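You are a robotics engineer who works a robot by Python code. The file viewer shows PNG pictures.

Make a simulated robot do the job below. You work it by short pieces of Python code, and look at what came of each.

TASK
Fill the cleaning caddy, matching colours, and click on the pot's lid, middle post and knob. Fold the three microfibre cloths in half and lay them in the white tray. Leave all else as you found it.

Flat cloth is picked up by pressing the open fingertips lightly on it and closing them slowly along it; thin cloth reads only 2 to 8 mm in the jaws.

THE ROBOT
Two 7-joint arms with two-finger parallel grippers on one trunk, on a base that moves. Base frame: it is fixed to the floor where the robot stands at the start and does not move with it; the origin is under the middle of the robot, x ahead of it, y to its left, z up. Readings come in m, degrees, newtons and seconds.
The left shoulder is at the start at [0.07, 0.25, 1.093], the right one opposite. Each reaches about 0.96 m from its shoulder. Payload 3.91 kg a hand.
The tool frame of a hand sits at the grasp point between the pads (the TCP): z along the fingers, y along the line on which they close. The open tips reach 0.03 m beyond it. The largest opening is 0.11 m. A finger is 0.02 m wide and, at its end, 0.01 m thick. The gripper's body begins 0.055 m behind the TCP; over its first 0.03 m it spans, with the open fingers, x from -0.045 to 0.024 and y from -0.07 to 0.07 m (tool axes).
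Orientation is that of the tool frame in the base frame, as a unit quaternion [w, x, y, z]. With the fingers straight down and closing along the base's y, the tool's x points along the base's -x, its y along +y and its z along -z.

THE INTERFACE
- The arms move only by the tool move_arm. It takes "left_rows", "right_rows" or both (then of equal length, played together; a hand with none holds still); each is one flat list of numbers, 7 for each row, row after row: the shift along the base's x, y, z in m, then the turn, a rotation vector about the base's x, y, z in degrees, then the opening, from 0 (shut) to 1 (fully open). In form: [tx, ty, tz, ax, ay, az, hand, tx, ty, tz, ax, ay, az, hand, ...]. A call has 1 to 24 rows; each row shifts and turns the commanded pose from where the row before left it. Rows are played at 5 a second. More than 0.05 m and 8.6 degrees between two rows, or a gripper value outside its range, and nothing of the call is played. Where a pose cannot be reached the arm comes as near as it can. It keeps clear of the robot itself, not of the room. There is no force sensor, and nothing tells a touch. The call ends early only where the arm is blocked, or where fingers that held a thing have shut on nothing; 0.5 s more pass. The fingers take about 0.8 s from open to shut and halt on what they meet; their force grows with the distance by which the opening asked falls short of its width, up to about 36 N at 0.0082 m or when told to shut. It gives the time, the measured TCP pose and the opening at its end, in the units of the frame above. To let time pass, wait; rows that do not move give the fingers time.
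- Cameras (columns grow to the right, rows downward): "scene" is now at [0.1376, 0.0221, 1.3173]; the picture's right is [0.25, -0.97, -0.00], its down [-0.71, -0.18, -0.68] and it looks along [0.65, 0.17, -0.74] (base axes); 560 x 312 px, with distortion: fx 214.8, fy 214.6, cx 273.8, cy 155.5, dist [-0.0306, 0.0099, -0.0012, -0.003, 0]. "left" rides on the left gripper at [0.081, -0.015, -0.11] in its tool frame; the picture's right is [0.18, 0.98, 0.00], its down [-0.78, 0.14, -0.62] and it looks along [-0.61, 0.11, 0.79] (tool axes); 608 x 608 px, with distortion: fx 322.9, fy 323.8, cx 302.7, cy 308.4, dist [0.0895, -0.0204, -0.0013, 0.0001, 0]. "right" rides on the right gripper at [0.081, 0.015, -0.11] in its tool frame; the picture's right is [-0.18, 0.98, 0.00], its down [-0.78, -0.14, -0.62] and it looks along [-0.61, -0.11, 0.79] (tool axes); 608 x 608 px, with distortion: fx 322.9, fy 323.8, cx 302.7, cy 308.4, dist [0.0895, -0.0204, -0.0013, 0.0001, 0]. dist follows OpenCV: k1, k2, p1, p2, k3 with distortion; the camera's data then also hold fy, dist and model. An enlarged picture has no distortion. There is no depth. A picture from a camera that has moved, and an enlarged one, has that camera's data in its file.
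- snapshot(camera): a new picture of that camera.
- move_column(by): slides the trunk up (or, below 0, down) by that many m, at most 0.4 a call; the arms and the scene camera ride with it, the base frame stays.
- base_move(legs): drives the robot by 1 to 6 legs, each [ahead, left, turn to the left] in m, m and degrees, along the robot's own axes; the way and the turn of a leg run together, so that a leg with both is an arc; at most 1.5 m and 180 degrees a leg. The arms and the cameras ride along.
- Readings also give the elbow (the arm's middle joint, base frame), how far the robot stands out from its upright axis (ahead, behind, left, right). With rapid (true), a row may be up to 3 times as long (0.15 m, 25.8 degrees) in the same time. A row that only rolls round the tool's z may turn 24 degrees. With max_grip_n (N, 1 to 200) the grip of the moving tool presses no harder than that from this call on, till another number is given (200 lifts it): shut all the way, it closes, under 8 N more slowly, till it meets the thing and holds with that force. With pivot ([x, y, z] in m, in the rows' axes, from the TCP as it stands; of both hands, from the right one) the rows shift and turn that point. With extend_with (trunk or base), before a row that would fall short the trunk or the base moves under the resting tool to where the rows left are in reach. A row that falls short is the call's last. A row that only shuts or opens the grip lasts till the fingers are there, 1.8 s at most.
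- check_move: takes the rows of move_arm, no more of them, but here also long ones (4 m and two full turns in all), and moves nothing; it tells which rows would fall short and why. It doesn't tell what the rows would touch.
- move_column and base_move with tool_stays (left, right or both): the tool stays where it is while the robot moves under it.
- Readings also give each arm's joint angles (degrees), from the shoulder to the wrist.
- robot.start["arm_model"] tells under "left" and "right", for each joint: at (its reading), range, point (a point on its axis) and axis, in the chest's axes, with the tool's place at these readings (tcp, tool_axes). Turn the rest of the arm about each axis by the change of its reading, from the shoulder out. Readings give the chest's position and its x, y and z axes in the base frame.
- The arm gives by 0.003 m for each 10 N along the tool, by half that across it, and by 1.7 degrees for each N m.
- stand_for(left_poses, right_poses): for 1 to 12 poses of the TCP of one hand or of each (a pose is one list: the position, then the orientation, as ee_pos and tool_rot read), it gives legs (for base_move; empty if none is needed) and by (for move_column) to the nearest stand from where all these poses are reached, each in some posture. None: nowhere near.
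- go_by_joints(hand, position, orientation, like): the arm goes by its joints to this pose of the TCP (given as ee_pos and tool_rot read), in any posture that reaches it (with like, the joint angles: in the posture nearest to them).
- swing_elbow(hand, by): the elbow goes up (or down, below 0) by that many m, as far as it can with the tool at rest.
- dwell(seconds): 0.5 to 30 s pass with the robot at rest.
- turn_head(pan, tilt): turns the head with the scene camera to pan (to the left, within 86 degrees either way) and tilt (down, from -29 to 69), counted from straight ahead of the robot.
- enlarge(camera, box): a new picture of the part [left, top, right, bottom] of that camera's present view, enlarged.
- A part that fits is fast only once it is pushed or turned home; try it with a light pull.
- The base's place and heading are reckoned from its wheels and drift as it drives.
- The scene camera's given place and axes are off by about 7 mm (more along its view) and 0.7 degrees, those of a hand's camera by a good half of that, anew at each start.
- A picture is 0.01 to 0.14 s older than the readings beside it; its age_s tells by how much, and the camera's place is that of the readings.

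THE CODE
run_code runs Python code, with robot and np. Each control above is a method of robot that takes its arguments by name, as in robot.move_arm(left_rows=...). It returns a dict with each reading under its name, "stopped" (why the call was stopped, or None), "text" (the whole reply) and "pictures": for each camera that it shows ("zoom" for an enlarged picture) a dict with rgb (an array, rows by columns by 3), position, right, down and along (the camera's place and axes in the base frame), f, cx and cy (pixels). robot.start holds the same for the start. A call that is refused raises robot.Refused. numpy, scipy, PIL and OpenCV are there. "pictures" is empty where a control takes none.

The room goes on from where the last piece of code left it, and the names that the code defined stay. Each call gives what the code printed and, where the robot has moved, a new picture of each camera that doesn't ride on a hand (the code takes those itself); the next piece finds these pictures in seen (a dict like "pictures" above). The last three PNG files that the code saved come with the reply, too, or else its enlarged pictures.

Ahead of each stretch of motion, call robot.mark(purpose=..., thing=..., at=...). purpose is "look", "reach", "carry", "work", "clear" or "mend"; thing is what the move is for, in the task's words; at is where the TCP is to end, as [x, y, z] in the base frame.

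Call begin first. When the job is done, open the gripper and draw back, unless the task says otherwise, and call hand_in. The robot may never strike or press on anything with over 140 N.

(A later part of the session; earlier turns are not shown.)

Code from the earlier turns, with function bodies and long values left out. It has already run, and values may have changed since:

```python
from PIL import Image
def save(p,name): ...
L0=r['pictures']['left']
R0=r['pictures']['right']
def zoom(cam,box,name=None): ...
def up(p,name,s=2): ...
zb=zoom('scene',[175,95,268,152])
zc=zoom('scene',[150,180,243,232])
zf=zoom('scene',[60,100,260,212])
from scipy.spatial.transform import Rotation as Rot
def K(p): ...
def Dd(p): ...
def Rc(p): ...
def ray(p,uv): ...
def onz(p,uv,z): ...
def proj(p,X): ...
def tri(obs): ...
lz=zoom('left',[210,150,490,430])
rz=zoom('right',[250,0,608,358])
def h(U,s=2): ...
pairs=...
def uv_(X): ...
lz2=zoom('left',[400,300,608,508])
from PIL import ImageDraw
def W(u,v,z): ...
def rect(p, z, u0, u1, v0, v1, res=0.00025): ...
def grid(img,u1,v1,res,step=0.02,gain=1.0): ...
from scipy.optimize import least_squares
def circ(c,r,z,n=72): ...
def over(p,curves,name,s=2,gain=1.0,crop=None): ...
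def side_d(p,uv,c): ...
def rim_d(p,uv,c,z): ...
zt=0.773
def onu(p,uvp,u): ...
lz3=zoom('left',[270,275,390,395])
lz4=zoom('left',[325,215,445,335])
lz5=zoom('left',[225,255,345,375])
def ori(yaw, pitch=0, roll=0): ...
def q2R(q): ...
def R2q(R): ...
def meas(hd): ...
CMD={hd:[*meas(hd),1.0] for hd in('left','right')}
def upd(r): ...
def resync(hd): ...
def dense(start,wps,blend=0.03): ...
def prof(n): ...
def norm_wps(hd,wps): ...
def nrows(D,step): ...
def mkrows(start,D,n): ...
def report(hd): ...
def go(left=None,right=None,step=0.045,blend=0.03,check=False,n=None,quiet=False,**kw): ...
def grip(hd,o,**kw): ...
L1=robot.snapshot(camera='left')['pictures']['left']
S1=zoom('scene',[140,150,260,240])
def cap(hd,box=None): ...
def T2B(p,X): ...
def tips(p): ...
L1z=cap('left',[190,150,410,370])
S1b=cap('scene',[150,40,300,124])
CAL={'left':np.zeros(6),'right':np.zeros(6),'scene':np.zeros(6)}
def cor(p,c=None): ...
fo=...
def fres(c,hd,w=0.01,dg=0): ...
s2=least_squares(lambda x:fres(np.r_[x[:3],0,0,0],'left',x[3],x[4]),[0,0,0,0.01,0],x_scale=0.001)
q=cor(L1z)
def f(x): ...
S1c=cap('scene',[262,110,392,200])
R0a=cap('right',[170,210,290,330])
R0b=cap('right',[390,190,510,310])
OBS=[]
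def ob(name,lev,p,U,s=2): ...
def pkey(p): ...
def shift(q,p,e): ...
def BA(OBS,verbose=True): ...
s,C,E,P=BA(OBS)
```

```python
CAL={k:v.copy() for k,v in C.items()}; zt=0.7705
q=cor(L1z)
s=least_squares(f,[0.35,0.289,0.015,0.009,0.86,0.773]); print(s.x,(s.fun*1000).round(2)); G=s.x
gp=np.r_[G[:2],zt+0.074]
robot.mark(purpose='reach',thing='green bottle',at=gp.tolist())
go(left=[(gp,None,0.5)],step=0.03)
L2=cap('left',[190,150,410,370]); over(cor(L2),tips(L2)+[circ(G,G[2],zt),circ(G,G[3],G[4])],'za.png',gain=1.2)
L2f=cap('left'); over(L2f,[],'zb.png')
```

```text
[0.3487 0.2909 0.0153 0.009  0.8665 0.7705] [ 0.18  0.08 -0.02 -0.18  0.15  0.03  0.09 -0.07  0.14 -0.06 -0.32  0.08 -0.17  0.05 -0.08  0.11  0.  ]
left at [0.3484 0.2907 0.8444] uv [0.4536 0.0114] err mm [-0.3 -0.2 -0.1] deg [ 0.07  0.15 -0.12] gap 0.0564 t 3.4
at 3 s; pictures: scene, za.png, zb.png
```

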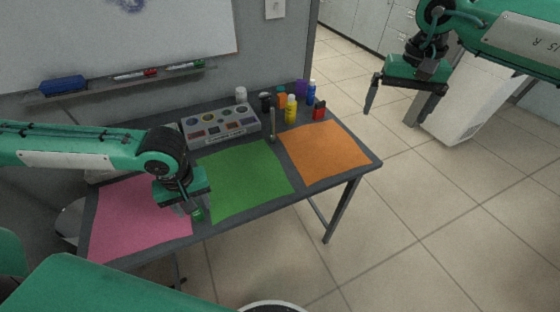

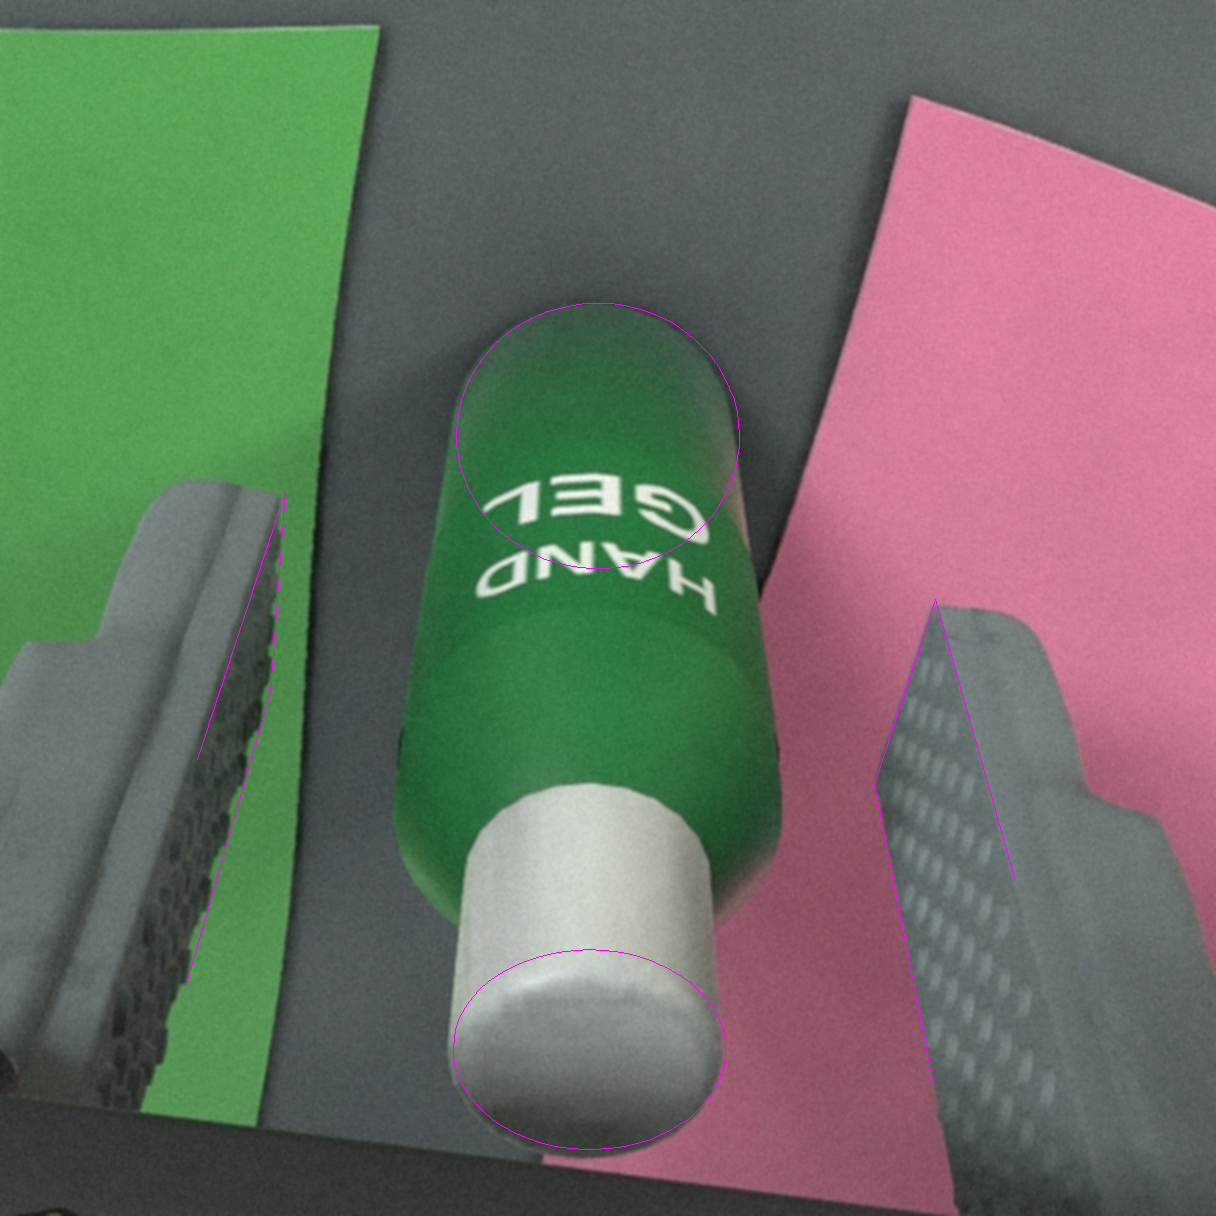

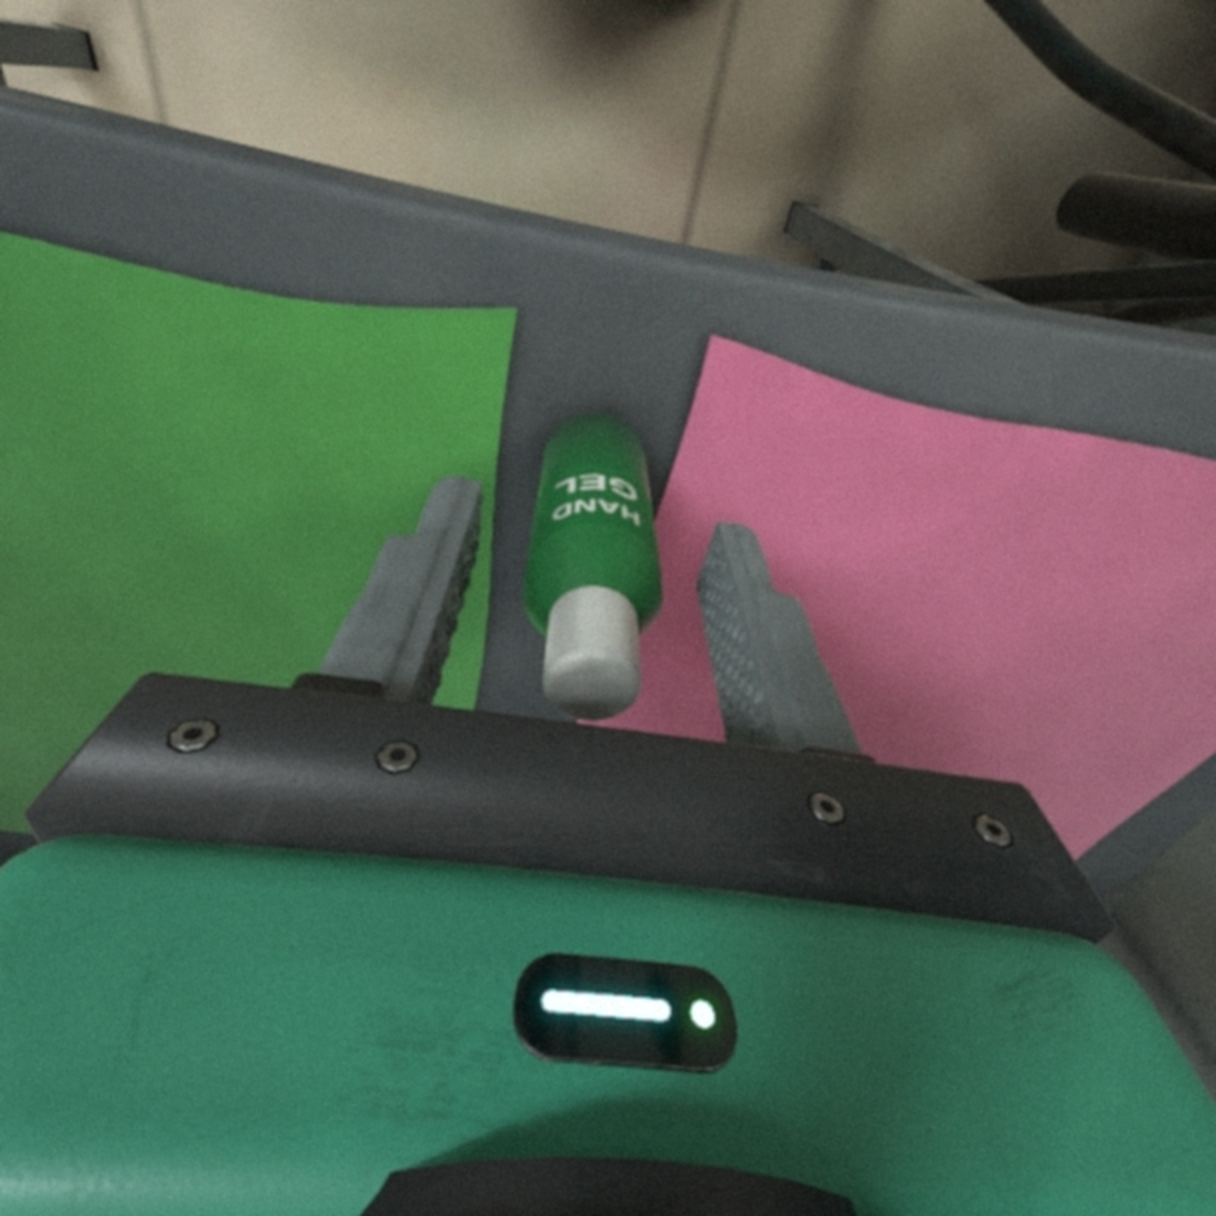

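```python
grip('left',0.0,max_grip_n=22)
L3=cap('left',[190,150,410,370]); over(cor(L3),tips(L3)+[circ(G,G[2],zt),circ(G,G[3],G[4])],'za.png',gain=1.2)
ztop=0.8051
gw=W(0.8325,-0.1747,ztop+0.074+0.014)
robot.mark(purpose='carry',thing='green bottle',at=(gw-[0,0,0.042]).tolist())
go(left=[(gp+[0.005,0,0.075],),(gw+[-0.02,-0.005,0.03],),(gw,)])
L4=cap('left',[190,150,410,370]); over(cor(L4),[circ(gw,0.016,ztop),circ(gw,0.0153,ztop+0.014)],'zb.png',gain=1.4)
L4f=cap('left'); over(L4f,[],'zc.png',gain=1.3)
```

```text
left at [0.3482 0.2905 0.8459] uv [0.4533 0.0114] err mm [-0.5 -0.4  1.4] deg [-0.11 -0.04 -0.12] gap 0.0292 t 5.5
left at [0.761  0.3792 0.8941] uv [ 0.8319 -0.1755] err mm [ 0.1 -1.   1. ] deg [-0.11 -0.04 -0.12] gap 0.0292 t 8.8
at 9 s; pictures: scene, za.png, zb.png, zc.png
```

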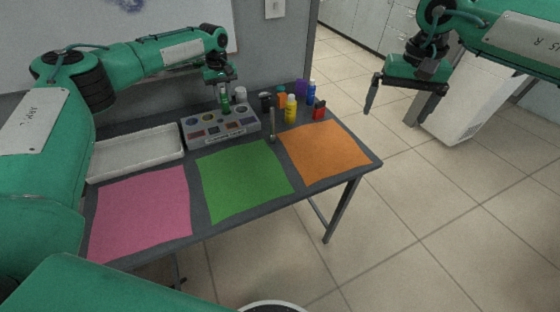

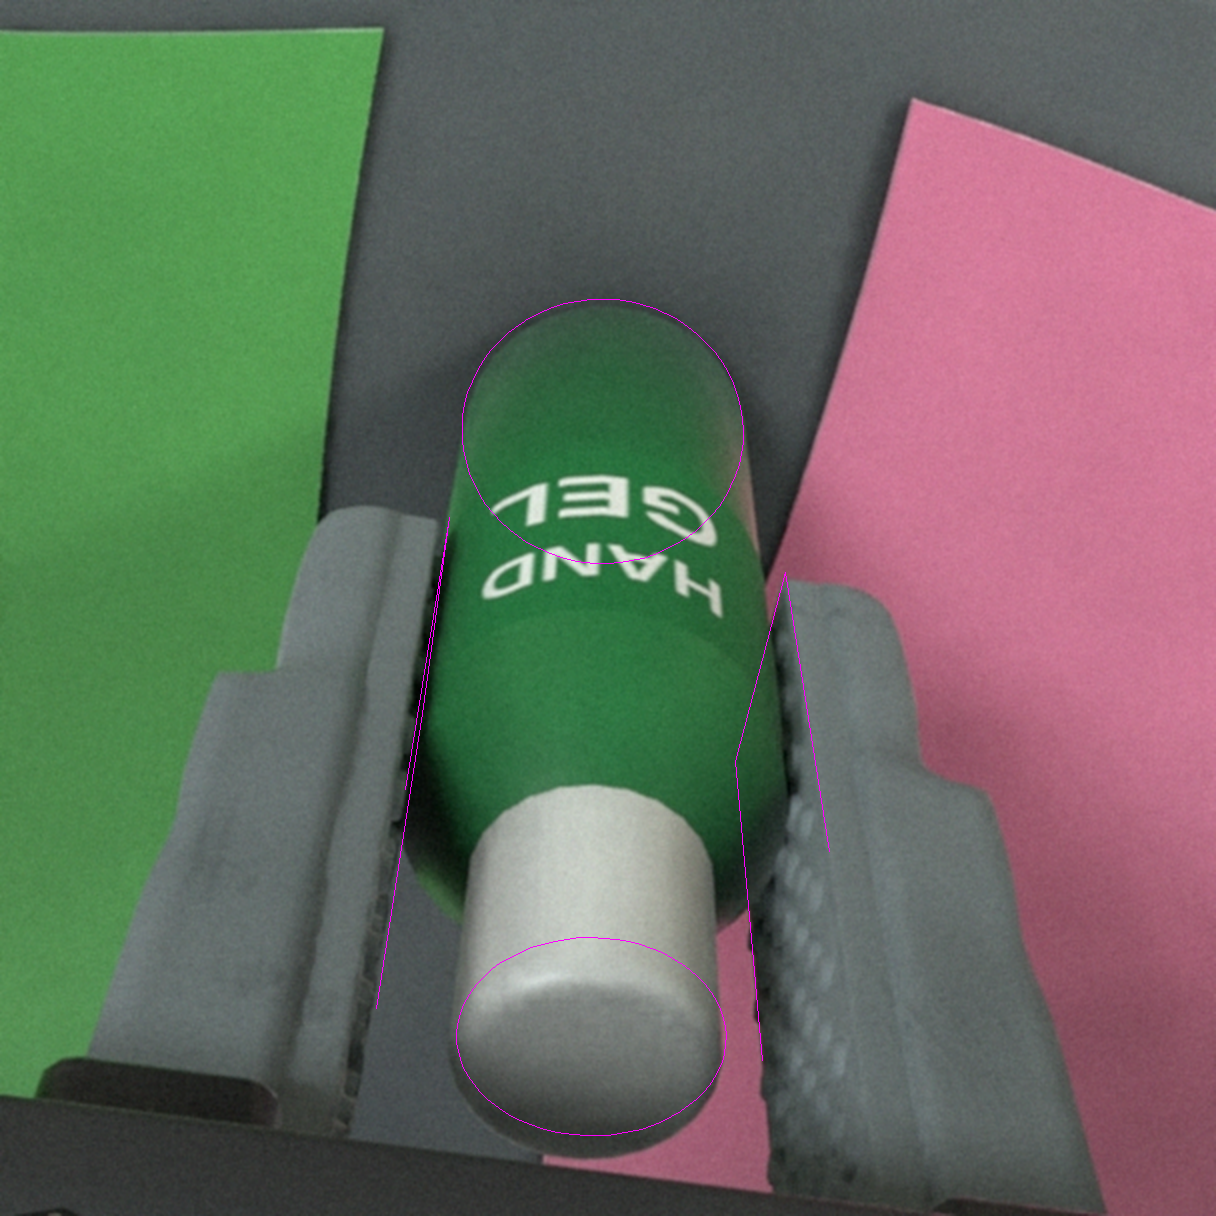

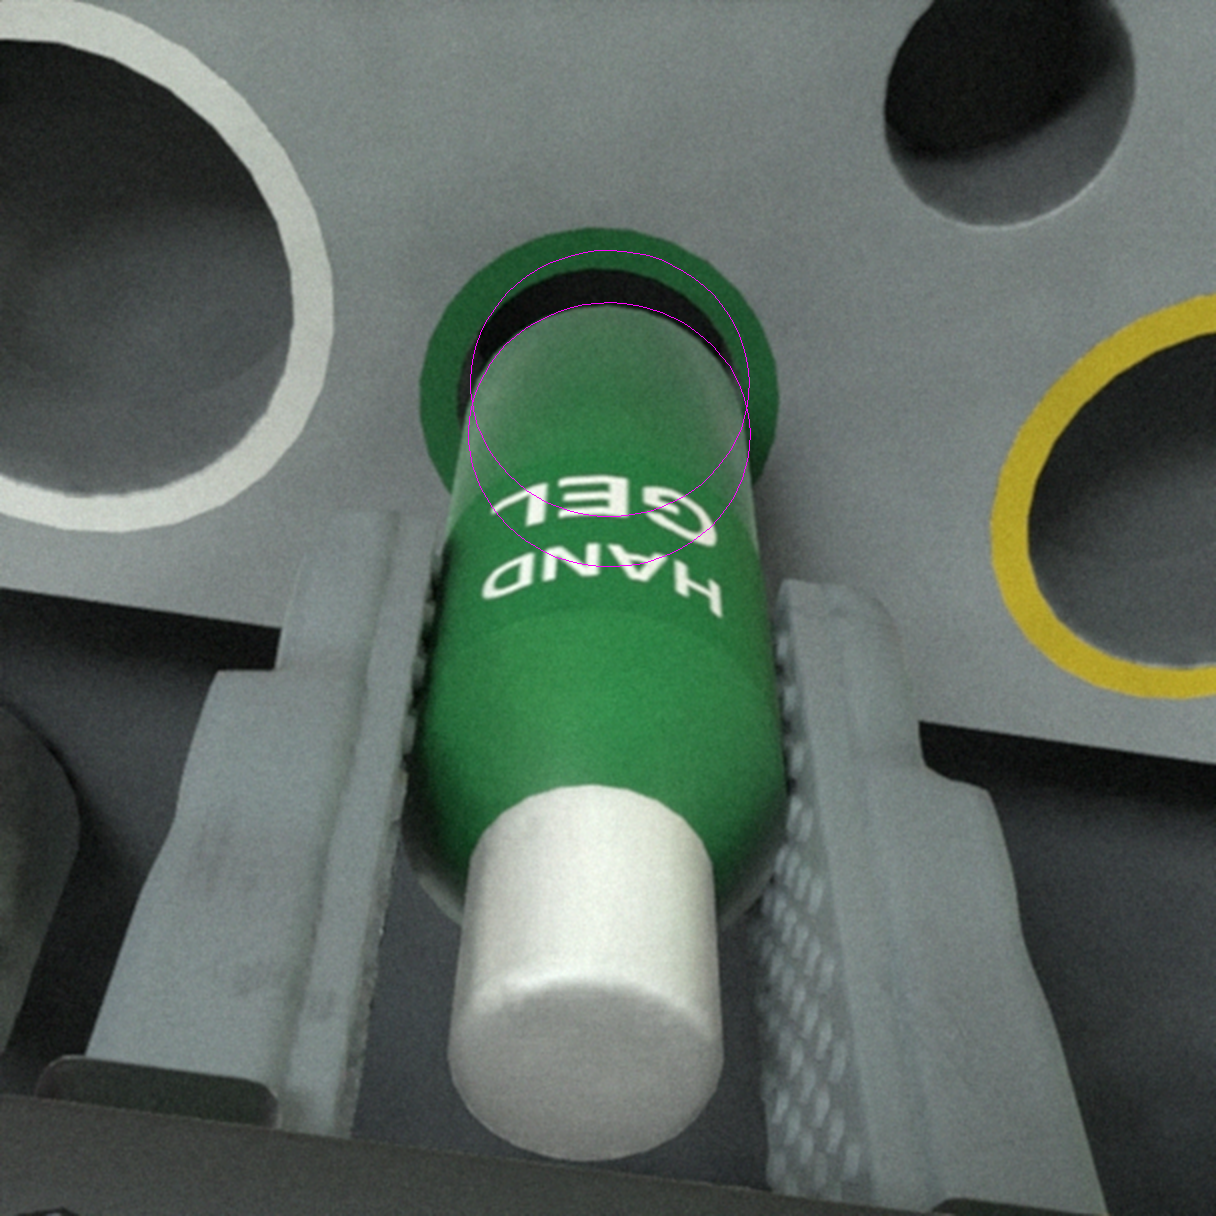

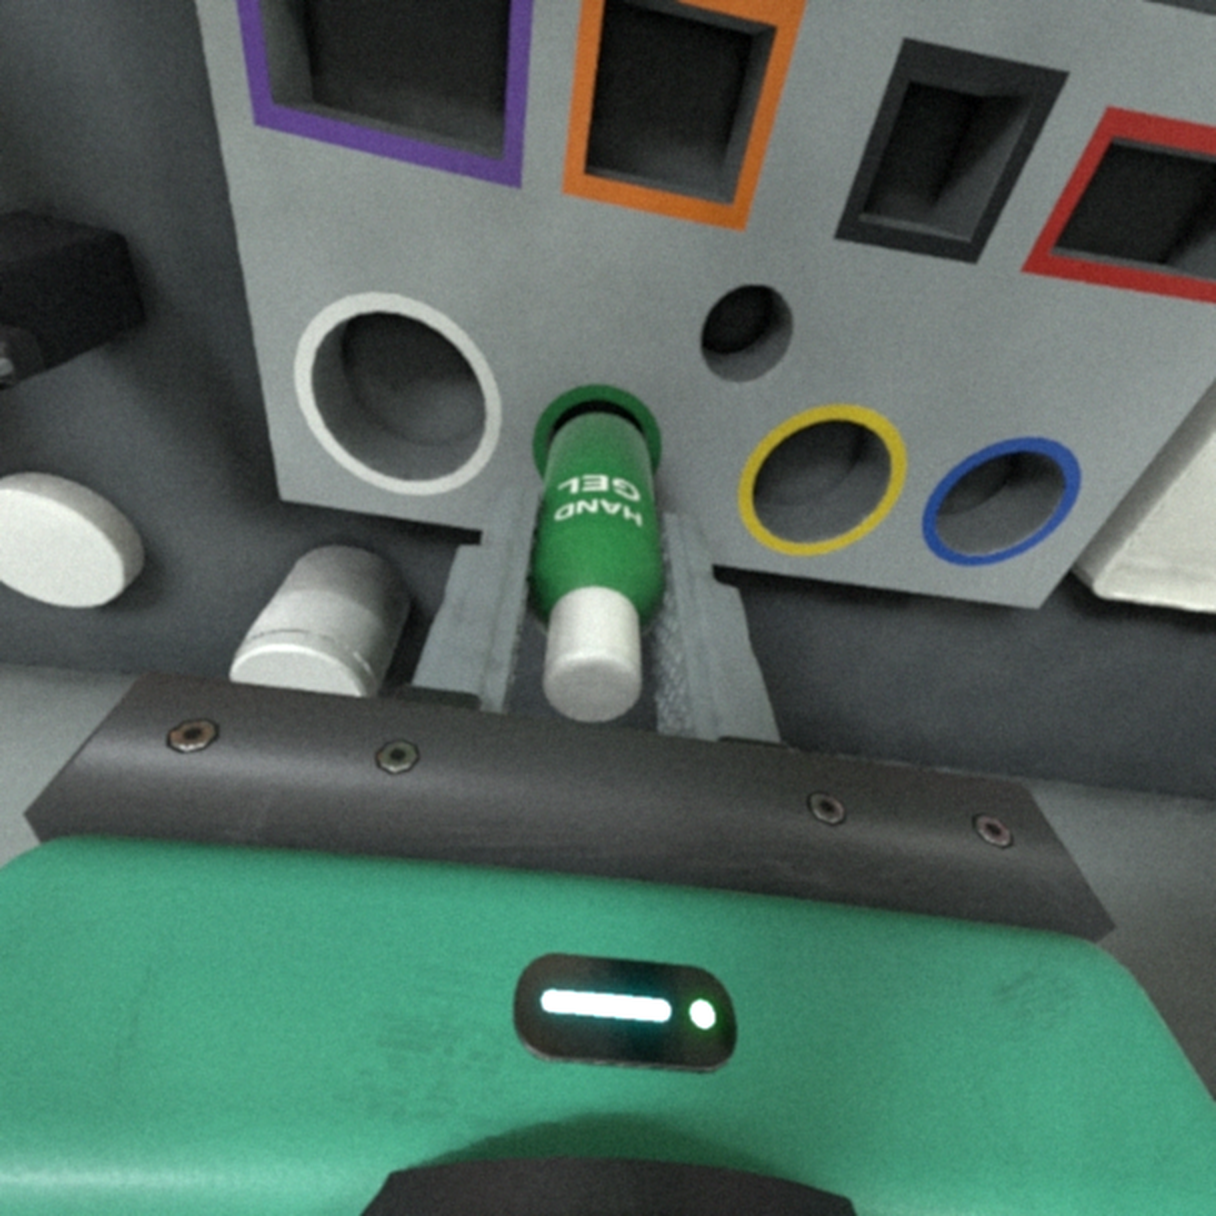

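```python
from scipy.ndimage import gaussian_filter, map_coordinates
CM={'blue':['c',0.0385,0.0993,0.0235],'yellow':['c',0.0405,0.0383,0.0268],'green':['c',0.041,-0.0365,0.0205],'white':['c',0.038,-0.0975,0.0295],'mid':['c',0,0,0.013],
'red':['r',-0.043,0.0965,0.0164,0.0306],'black':['r',-0.0447,0.034,0.0187,0.0196],'orange':['r',-0.0443,-0.0325,0.0207,0.0236],'purple':['r',-0.0417,-0.0975,0.0196,0.0308],'out':['r',0,0,0.076,0.136]}
for k in CM: CM[k]=[CM[k][0]]+[v*0.985 for v in CM[k][1:]]
def shape_pts(m,n=60):
    if m[0]=='c':
        a=np.arange(n)/n*2*np.pi; N=np.c_[np.cos(a),np.sin(a)]; return np.array(m[1:3])+m[3]*N,N
    t=np.linspace(-0.88,0.88,n//4); o=np.ones_like(t); a,b=m[3],m[4]
    Pp=np.vstack([np.c_[a*o,b*t],np.c_[-a*o,b*t],np.c_[a*t,b*o],np.c_[a*t,-b*o]]); N=np.vstack([np.c_[o,0*o],np.c_[-o,0*o],np.c_[0*o,o],np.c_[0*o,-o]])
    return Pp+m[1:3],N
def PR(pose):
    return (Rot.from_rotvec([pose[4],pose[5],0])*Rot.from_rotvec([0,0,pose[3]])).as_matrix() if len(pose)>4 else Rot.from_rotvec([0,0,pose[3]]).as_matrix()
def C2W(pose,P2,dz=0):
    P2=np.atleast_2d(P2); return np.c_[P2,np.full(len(P2),dz)]@PR(pose).T+pose[:3]
def smooth(p):
    if '_sm' not in p: p['_sm']=gaussian_filter(p['rgb'].astype(np.float32),(0.9,0.9,0))
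    return p['_sm']
def find_edges(q,uv,nv,rng,thr=2.0):
    img=smooth(q); rng=np.broadcast_to(rng,(len(uv),)); M=int(np.ceil(rng.max()))+1; t=np.arange(-M,M+0.01,0.25)
    tv=np.c_[-nv[:,1],nv[:,0]]; prof_=0
    for o in(-1.5,0,1.5):
        xs=uv[:,0,None]+nv[:,0,None]*t+tv[:,0,None]*o; ys=uv[:,1,None]+nv[:,1,None]*t+tv[:,1,None]*o
        prof_=prof_+np.stack([map_coordinates(img[...,c],[ys,xs],order=1,mode='nearest') for c in range(3)],-1)/3
    g=np.linalg.norm(prof_[:,4:]-prof_[:,:-4],axis=-1); tt=t[2:-2]
    gm=np.where(np.abs(tt)[None]<=rng[:,None],g,0); i=gm.argmax(1); ar=np.arange(len(uv)); st=gm[ar,i]
    w=np.clip(g-0.6*st[:,None],0,None)*(np.abs(tt[None]-tt[i][:,None])<2.5); tb=(w*tt).sum(1)/np.maximum(w.sum(1),1e-6)
    H,Wd=img.shape[:2]; ok=(st>thr)&(np.abs(tt[i])<rng-0.25)&(uv[:,0]>4)&(uv[:,1]>4)&(uv[:,0]<Wd-5)&(uv[:,1]<H-5)
    return uv+nv*tb[:,None],ok,st
def cad_meas(q,pose,rng_mm,names=None,CM_=None):
    CM_=CM_ or CM; out={}
    for k in names or CM_:
        P2,N=shape_pts(CM_[k],120 if k=='out' else 60); X=C2W(pose,P2); Xc=(X-q['position'])@Rc(q)
        uv=proj(q,X); ut=proj(q,C2W(pose,P2+1e-4*np.c_[-N[:,1],N[:,0]]))-uv; nv=np.c_[-ut[:,1],ut[:,0]]; nv/=np.linalg.norm(nv,axis=1)[:,None]
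        sc=np.abs(((proj(q,C2W(pose,P2+0.001*N))-uv)*nv).sum(1))
        vis=(Xc[:,2]>0.05)&(np.abs(Xc[:,:2]/Xc[:,2:]).max(1)<1.1)
        uv[~vis]=-50; sc[~vis]=1
        e,ok,st=find_edges(q,uv,nv,np.clip(sc*rng_mm,1.2,30),thr=3.0); out[k]=(e,nv,ok&vis,sc)
    return out
def cad_res(q,pose,M,CM_=None):
    CM_=CM_ or CM; R=[]
    for k,(e,nv,ok,sc) in M.items():
        if ok.sum()==0: continue
        P2,N=shape_pts(CM_[k],120 if k=='out' else 60); R.append(((proj(q,C2W(pose,P2[ok]))-e[ok])*nv[ok]).sum(1))
    return np.concatenate(R)
def cad_fit(qs,pose,free=(0,1,2,3),rngs=(3,2,1.2,0.8),names=None,verbose=True):
    qs=qs if isinstance(qs,list) else [qs]; pose=np.array(pose,float); free=list(free)
    for rg in rngs:
        Ms=[cad_meas(q,pose,rg,names) for q in qs]
        def fr(x):
            p=pose.copy(); p[free]+=x; return np.concatenate([cad_res(q,p,M) for q,M in zip(qs,Ms)])
        s=least_squares(fr,np.zeros(len(free)),x_scale=0.001,loss='cauchy',f_scale=0.5*max(rg,1)); pose[free]+=s.x
    if verbose: print('caddy',uv_(pose[:3]),'yaw',round(np.degrees(pose[3]),2),'tilt',np.degrees(pose[4:]).round(2),'n',len(s.fun),'med',np.median(np.abs(s.fun)).round(2))
    return pose
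def cad_curves(pose):
    cs=[]
    for k,m in CM.items():
        if m[0]=='c': a=np.linspace(0,2*np.pi,60); cs.append(C2W(pose,np.array(m[1:3])+m[3]*np.c_[np.cos(a),np.sin(a)]))
        else:
            c=np.array([[1,1],[1,-1],[-1,-1],[-1,1],[1,1]])*m[3:5]+m[1:3]; cs.append(C2W(pose,np.vstack([np.linspace(c[i],c[i+1],12) for i in range(4)])))
    return cs
cp0=np.r_[W(0.792,-0.139,ztop),np.radians(38.55),0,0]
L4a=cap('left',[100,0,340,240]); L4b=cap('left',[330,0,608,290]); L4c=cap('left',[130,130,360,330]); L4d=cap('left',[340,130,560,330])
V0=[cor(p) for p in (lz3,lz4,lz5,lz)]; V1=[cor(p) for p in (L4a,L4b,L4c,L4d)]; V2=[cor(zb),cor(S1b)]
pA=cad_fit(V0,cp0); pB=cad_fit(V1,cp0+[0.002,0,0,0,0,0]); pC=cad_fit(V2,cp0)
over(cor(L4f),cad_curves(pB),'za.png',gain=1.3)
S2=cap('scene',[185,85,278,137]); over(S2,[],'zb.png',gain=1.3)
```

```text
caddy [ 0.7907 -0.1394  0.8095] yaw 38.44 tilt [0. 0.] n 1384 med 0.37
caddy [ 0.7932 -0.14    0.8079] yaw 38.54 tilt [0. 0.] n 796 med 0.7
caddy [ 0.7901 -0.1384  0.8062] yaw 38.53 tilt [0. 0.] n 992 med 0.25
at 9 s; pictures: za.png, zb.png
```

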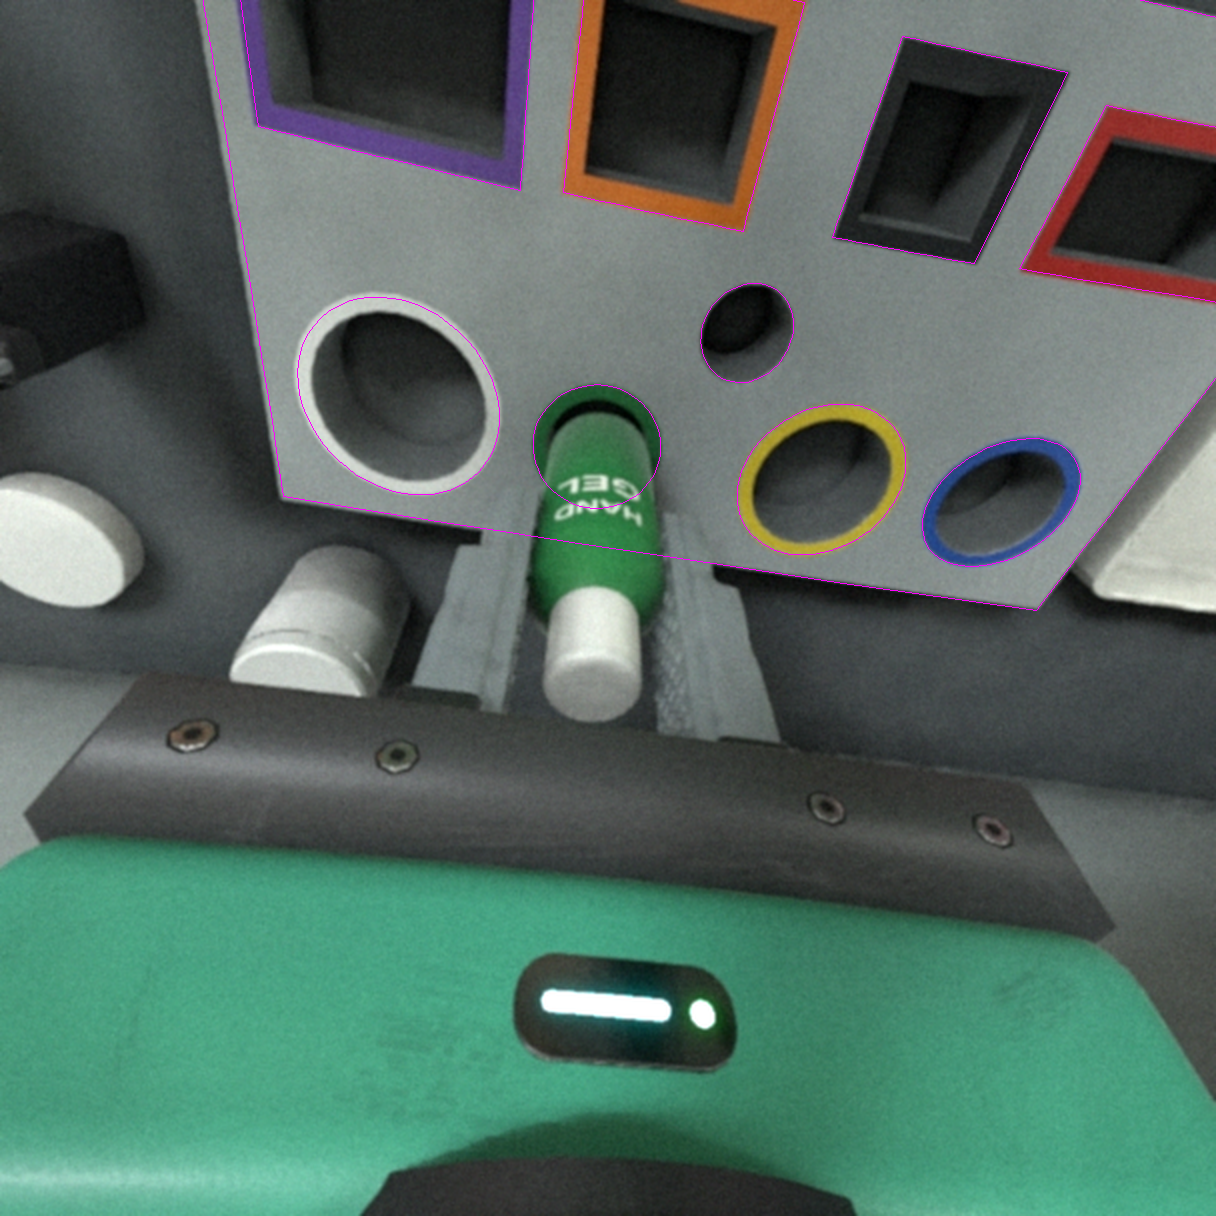

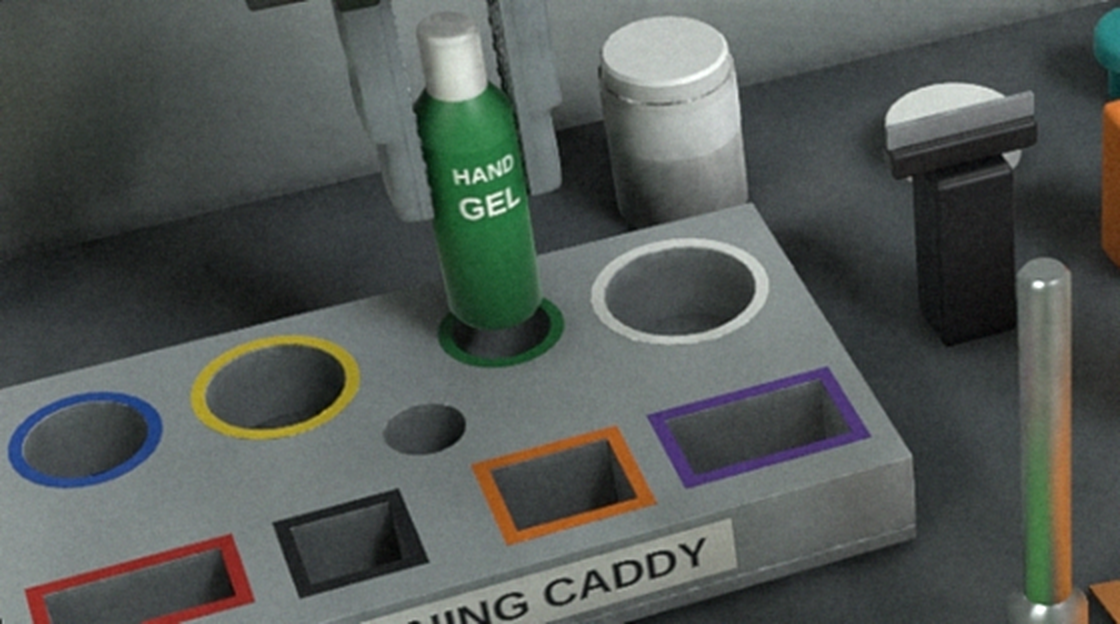

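```python
import copy
def refine_model(views,poses,iters=(1.2,0.8,0.6)):
    global CM
    ks=list(CM); poses=[np.array(p) for p in poses]
    for rg in iters:
        Ms=[[cad_meas(q,p,rg) for q in V] for V,p in zip(views,poses)]
        m0=np.concatenate([CM[k][1:] for k in ks])
        def un(x):
            m=m0+x[:len(m0)]; C_={};i=0
            for k in ks: n=len(CM[k])-1; C_[k]=[CM[k][0]]+list(m[i:i+n]); i+=n
            return C_,[p+x[len(m0)+6*j:len(m0)+6*j+6] for j,p in enumerate(poses)]
        def fr(x):
            C_,ps=un(x); R=[cad_res(q,p,M,C_) for V,p,MM in zip(views,ps,Ms) for q,M in zip(V,MM)]
            R.append(np.array(C_['mid'][1:3])/1e-5); R.append(x[:len(m0)]/0.01)
            R.append([(np.mean([p[2] for p in ps])-ztop)/0.0005])
            return np.concatenate(R)
        s=least_squares(fr,np.zeros(len(m0)+6*len(poses)),x_scale=0.001,loss='soft_l1',f_scale=0.4); CM,poses=un(s.x)
        print(np.median(np.abs(s.fun)))
    return poses
ps=refine_model([V0,V1,V2],[pA,pB,pC])
for p in ps: print(uv_(p[:3]),np.degrees(p[3:]))
for k in CM: print(k,np.array(CM[k][1:]))
```

```text
0.13995834019337328
0.1374197410315406
0.13780163910349635
[ 0.7931 -0.1403  0.8063] [38.5807 -0.1968 -0.12  ]
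[ 0.7933 -0.1398  0.8074] [38.6886 -0.5173 -0.1802]
[ 0.7961 -0.1393  0.8016] [38.7243 -0.0705  0.0771]
blue [0.0384 0.0985 0.0235]
yellow [0.0404 0.0383 0.0265]
green [ 0.0404 -0.0361  0.0205]
white [ 0.0365 -0.0964  0.0296]
mid [0.     0.     0.0128]
red [-0.042   0.0964  0.0166  0.0306]
black [-0.044   0.0342  0.0186  0.0196]
orange [-0.0439 -0.0321  0.0206  0.0236]
purple [-0.0419 -0.0964  0.0196  0.0307]
out [-0.      0.0002  0.0754  0.1354]
at 9 s; pictures: none, as the robot has not moved
```

```python
def inC(q,pose):
    R=PR(pose); q=dict(q); q['position']=R.T@(q['position']-pose[:3])
    for k in('right','down','along'): q[k]=R.T@q[k]
    return q
def cyl_pts(q,c,r,z,kind,z1=None,n=21,span=75,side=(1,-1)):
    # kind: 'near' arc, 'far' arc, 'side' lines.  returns 3D points and tangents
    o=q['position']; d=np.array(o[:2])-c[:2]; a0=np.arctan2(d[1],d[0])
    if kind in('near','far'):
        sp=(-span,span) if np.isscalar(span) else span
        a=a0+np.radians(np.linspace(sp[0],sp[1],n))+(np.pi if kind=='far' else 0)
        return np.c_[c[0]+r*np.cos(a),c[1]+r*np.sin(a),np.full(n,z)],np.c_[-np.sin(a),np.cos(a),0*a]
    b=np.arccos(r/np.linalg.norm(d)); zs=np.linspace(z,z1,n//2); X=[]
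    for sgn in side: X.append(np.c_[np.full(len(zs),c[0]+r*np.cos(a0+sgn*b)),np.full(len(zs),c[1]+r*np.sin(a0+sgn*b)),zs])
    X=np.vstack(X); return X,np.tile([0,0,1.],(len(X),1))
def edge_fit(model,x0,rngs=(2,1.2,0.7),prior=None,thr=2.0,verbose=True):
    # model(x) -> list of (q, X, tangent)
    x=np.array(x0,float)
    for rg in rngs:
        Ms=[]
        for q,X,Tn in model(x):
            uv=proj(q,X); ut=proj(q,X+1e-4*Tn)-uv; nv=np.c_[-ut[:,1],ut[:,0]]; nv/=np.linalg.norm(nv,axis=1)[:,None]
            sc=q['f']/np.linalg.norm(X-q['position'],axis=1)*0.001
            e,ok,st=find_edges(q,uv,nv,np.clip(sc*rg,1.2,40),thr); Ms.append((e,nv,ok,sc))
        def fr(y):
            R=[(((proj(q,X)-e)*nv).sum(1)/sc)[ok] for (q,X,Tn),(e,nv,ok,sc) in zip(model(y),Ms)]
            if prior: R.append(np.atleast_1d(prior(y)))
            return np.concatenate(R)
        s=least_squares(fr,x,x_scale=0.001,loss='cauchy',f_scale=0.25*max(rg,1)); x=s.x
    if verbose: print('fit',x,'n',len(s.fun),'of',sum(len(m[2]) for m in Ms),'med mm',np.median(np.abs(s.fun)).round(3))
    return x
def show_model(model,x,q,name,s=2,gain=1.3,crop=None,extra=[]):
    im=Image.fromarray(np.clip(q['rgb'].astype(float)*gain,0,255).astype(np.uint8)); im=im.resize((im.width*s,im.height*s),Image.LANCZOS); d=ImageDraw.Draw(im)
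    for qq,X,Tn in model(x):
        if qq['rgb'] is q['rgb']:
            for u,v in (proj(q,X)+0.5)*s-0.5: d.ellipse([u-1.2,v-1.2,u+1.2,v+1.2],fill=(255,0,255))
    for c in extra: d.line([tuple(x) for x in (proj(q,c)+0.5)*s-0.5],fill=(0,255,255))
    if crop: im=im.crop(crop)
    if name: im.save(name)
    return im
pS=cad_fit(cor(S2),ps[2],free=(0,1,2,3),rngs=(1.5,1,0.7)); pH=ps[1]
qh=inC(cor(L4),pH); qs=inC(cor(S2),pS)
def mod(x):
    return [(q,*cyl_pts(q,x,x[3],x[2],'near')) for q in(qh,qs)]+[(q,*cyl_pts(q,x,x[3],x[2]+0.003,'side',x[2]+0.025)) for q in(qh,qs)]
x=edge_fit(mod,[0.038,-0.035,0.012,0.0152],rngs=(2.5,1.2,0.7))
show_model(mod,x,qh,'za.png',crop=(300,150,900,700)); show_model(mod,x,qs,'zb.png',s=4,crop=(700,350,1300,800))
tc=PR(pH).T@(L4['tcp']-pH[:3]); print('tcp in caddy',tc,'well',CM['green'][1:3])
```

```text
caddy [ 0.7963 -0.1394  0.8015] yaw 38.72 tilt [-0.07  0.08] n 570 med 0.1
fit [ 0.039  -0.0359  0.012   0.0151] n 64 of 82 med mm 0.096
tcp in caddy [ 0.0382 -0.0367  0.0865] well [np.float64(0.04044131721079696), np.float64(-0.03609616487288445)]
at 9 s; pictures: za.png, zb.png
```

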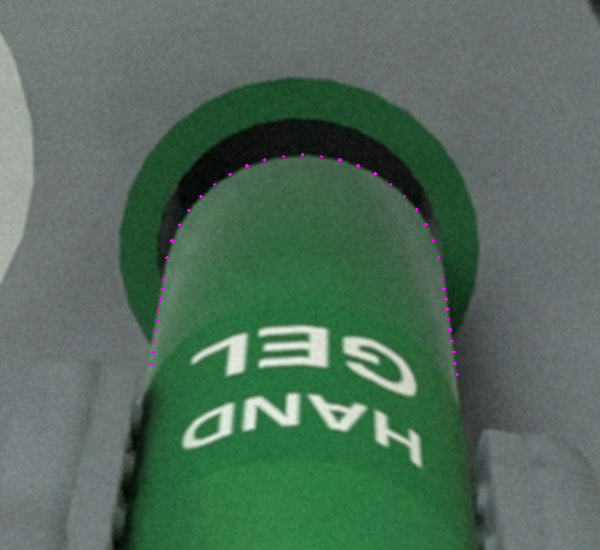

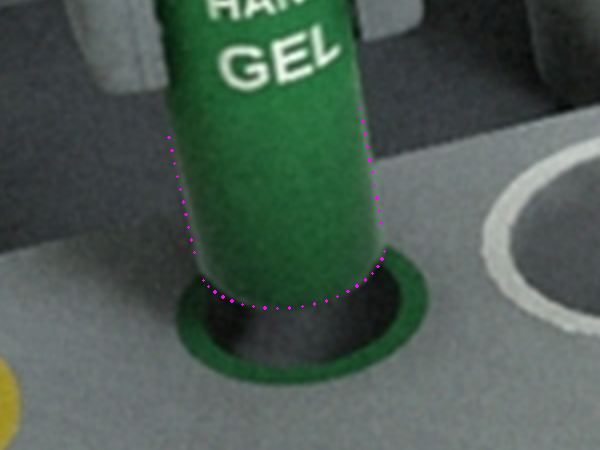

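```python
def cdir(pose,d): return Rot.from_rotvec([0,0,pose[3]]).as_matrix()@np.array(d,float)
p0=CMD['left'][0].copy(); d=cdir(pH,[0.0014,-0.0002,0])
go(left=[(p0+d+[0,0,-0.005],),(p0+d+[0,0,-0.016],)],n=4,blend=0.002)
L5=cap('left',[190,150,410,370]); L5f=cap('left'); pH2=cad_fit([cor(L5),cor(L5f)],pH,rngs=(2,1,0.7))
print('tcp in caddy',PR(pH2).T@(L5['tcp']-pH2[:3]))
over(cor(L5),cad_curves(pH2),'za.png',gain=1.4,crop=(300,150,900,750))
S3=cap('scene',[185,85,278,137]); over(S3,[],'zb.png',gain=1.3)
```

```text
left at [0.762  0.3798 0.8789] uv [ 0.8331 -0.1757] err mm [-0.2 -1.1  1.8] deg [-0.04  0.11 -0.12] gap 0.0292 t 10.7
caddy [ 0.7934 -0.1398  0.8073] yaw 38.69 tilt [-0.52 -0.18] n 658 med 0.18
tcp in caddy [ 0.0393 -0.0367  0.0714]
at 11 s; pictures: scene, za.png, zb.png
```

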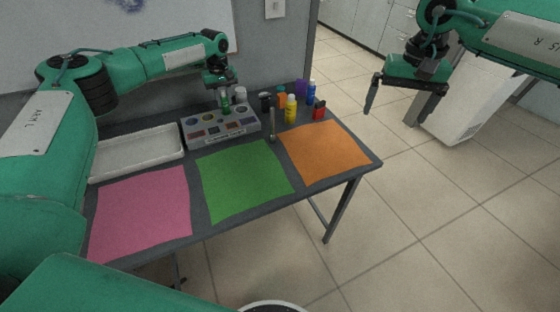

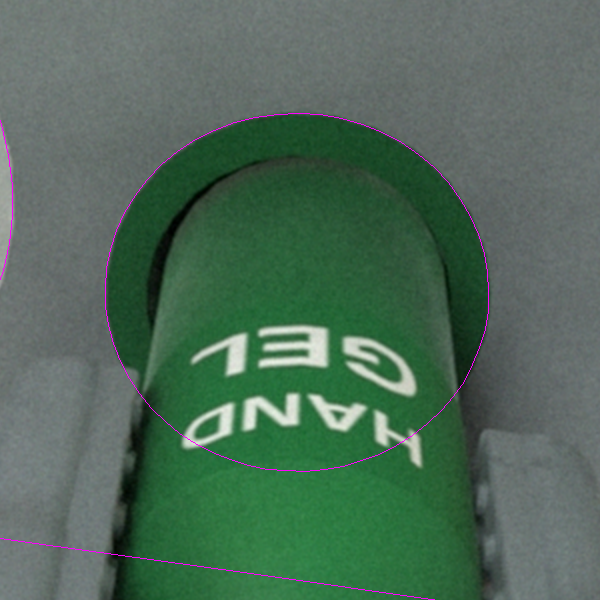

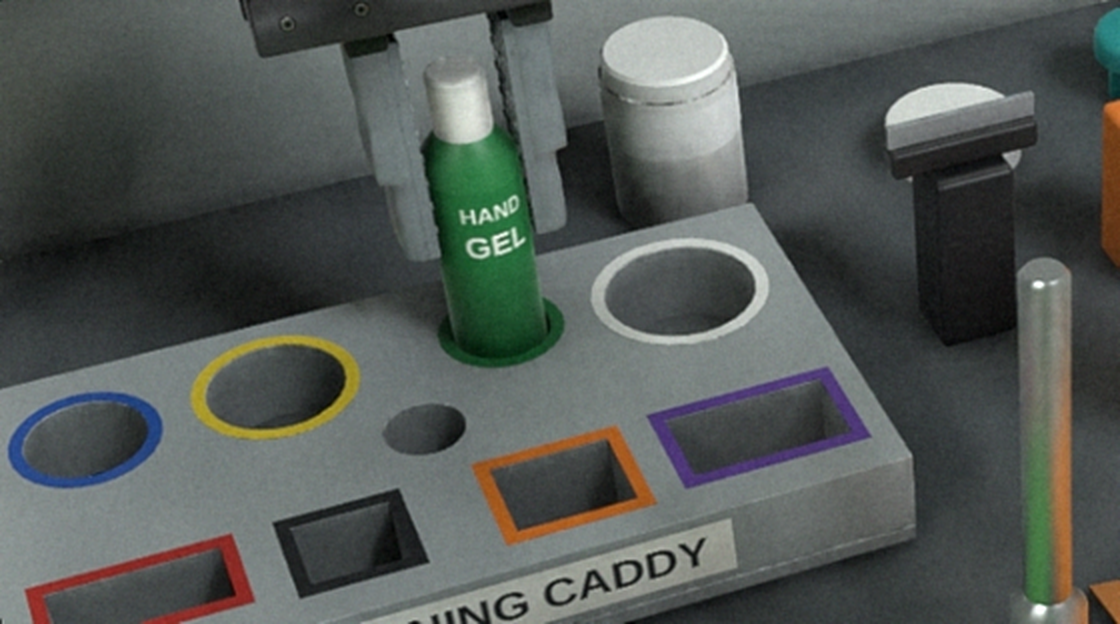

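```python
p0=CMD['left'][0].copy()
go(left=[(p0+cdir(pH,[0.0002,-0.0003,-0.028]),)],step=0.01)
L6=cap('left',[190,150,410,370]); L6f=cap('left'); pH3=cad_fit([cor(L6),cor(L6f)],pH2,rngs=(2,1,0.7))
print('tcp in caddy',PR(pH3).T@(L6['tcp']-pH3[:3]))
over(cor(L6f),cad_curves(pH3),'za.png',gain=1.4)
```

```text
left at [0.7614 0.3807 0.8554] uv [ 0.8332 -0.1746] err mm [-1.1 -0.1  6.3] deg [-0.18 -0.18 -0.12] gap 0.0292 t 11.8
caddy [ 0.7937 -0.1399  0.8073] yaw 38.72 tilt [-0.52 -0.18] n 607 med 0.18
tcp in caddy [ 0.0391 -0.0354  0.0479]
at 12 s; pictures: scene, za.png
```

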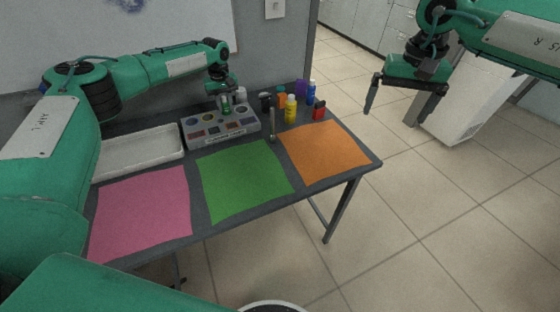

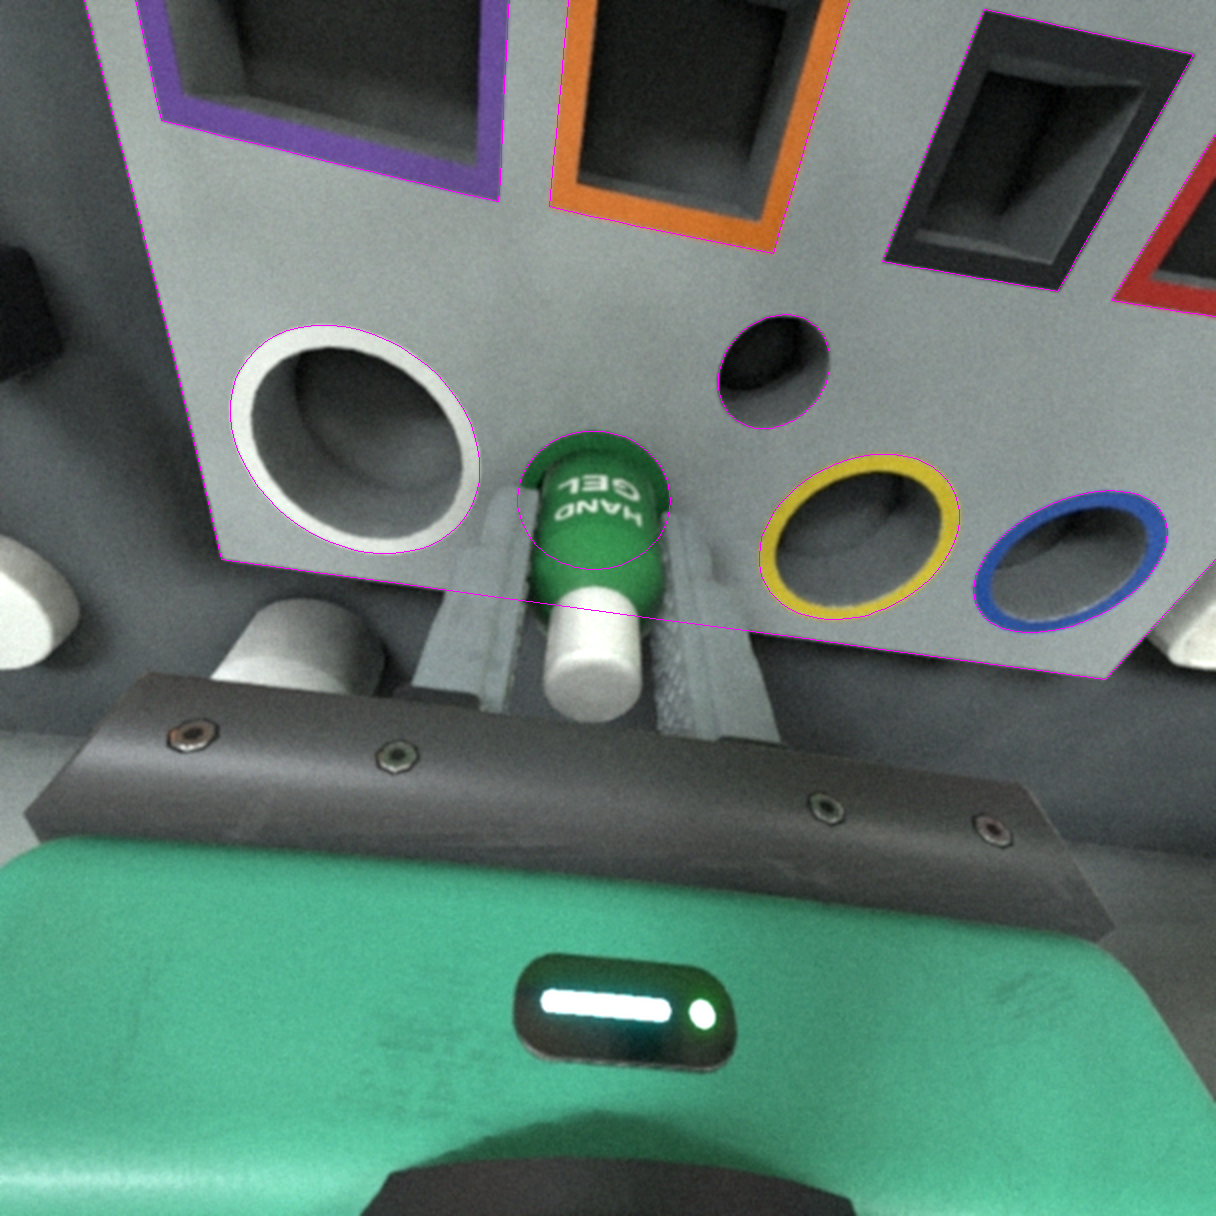

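```python
La=cap('left',[420,0,600,180]); qa=inC(cor(La),pH3)
def rr(k,dz,w=0.0045):
    m=CM[k]; c=np.array([[1,1],[1,-1],[-1,-1],[-1,1],[1,1]])*(np.array(m[3:5])-w)+m[1:3]; return np.c_[c,np.full(5,dz)]
over(qa,[rr('black',0),rr('black',-0.0266)],'za.png',gain=2.5)
Lb=cap('left',[70,0,400,330]); qb=inC(cor(Lb),pH3)
over(qb,[rr('purple',-0.0266),rr('orange',-0.0266),circ(CM['white'][1:3],0.025,-0.0266),circ([0,0],0.0128,-0.0266)],'zb.png',gain=2.2)
```

```text
at 12 s; pictures: za.png, zb.png
```

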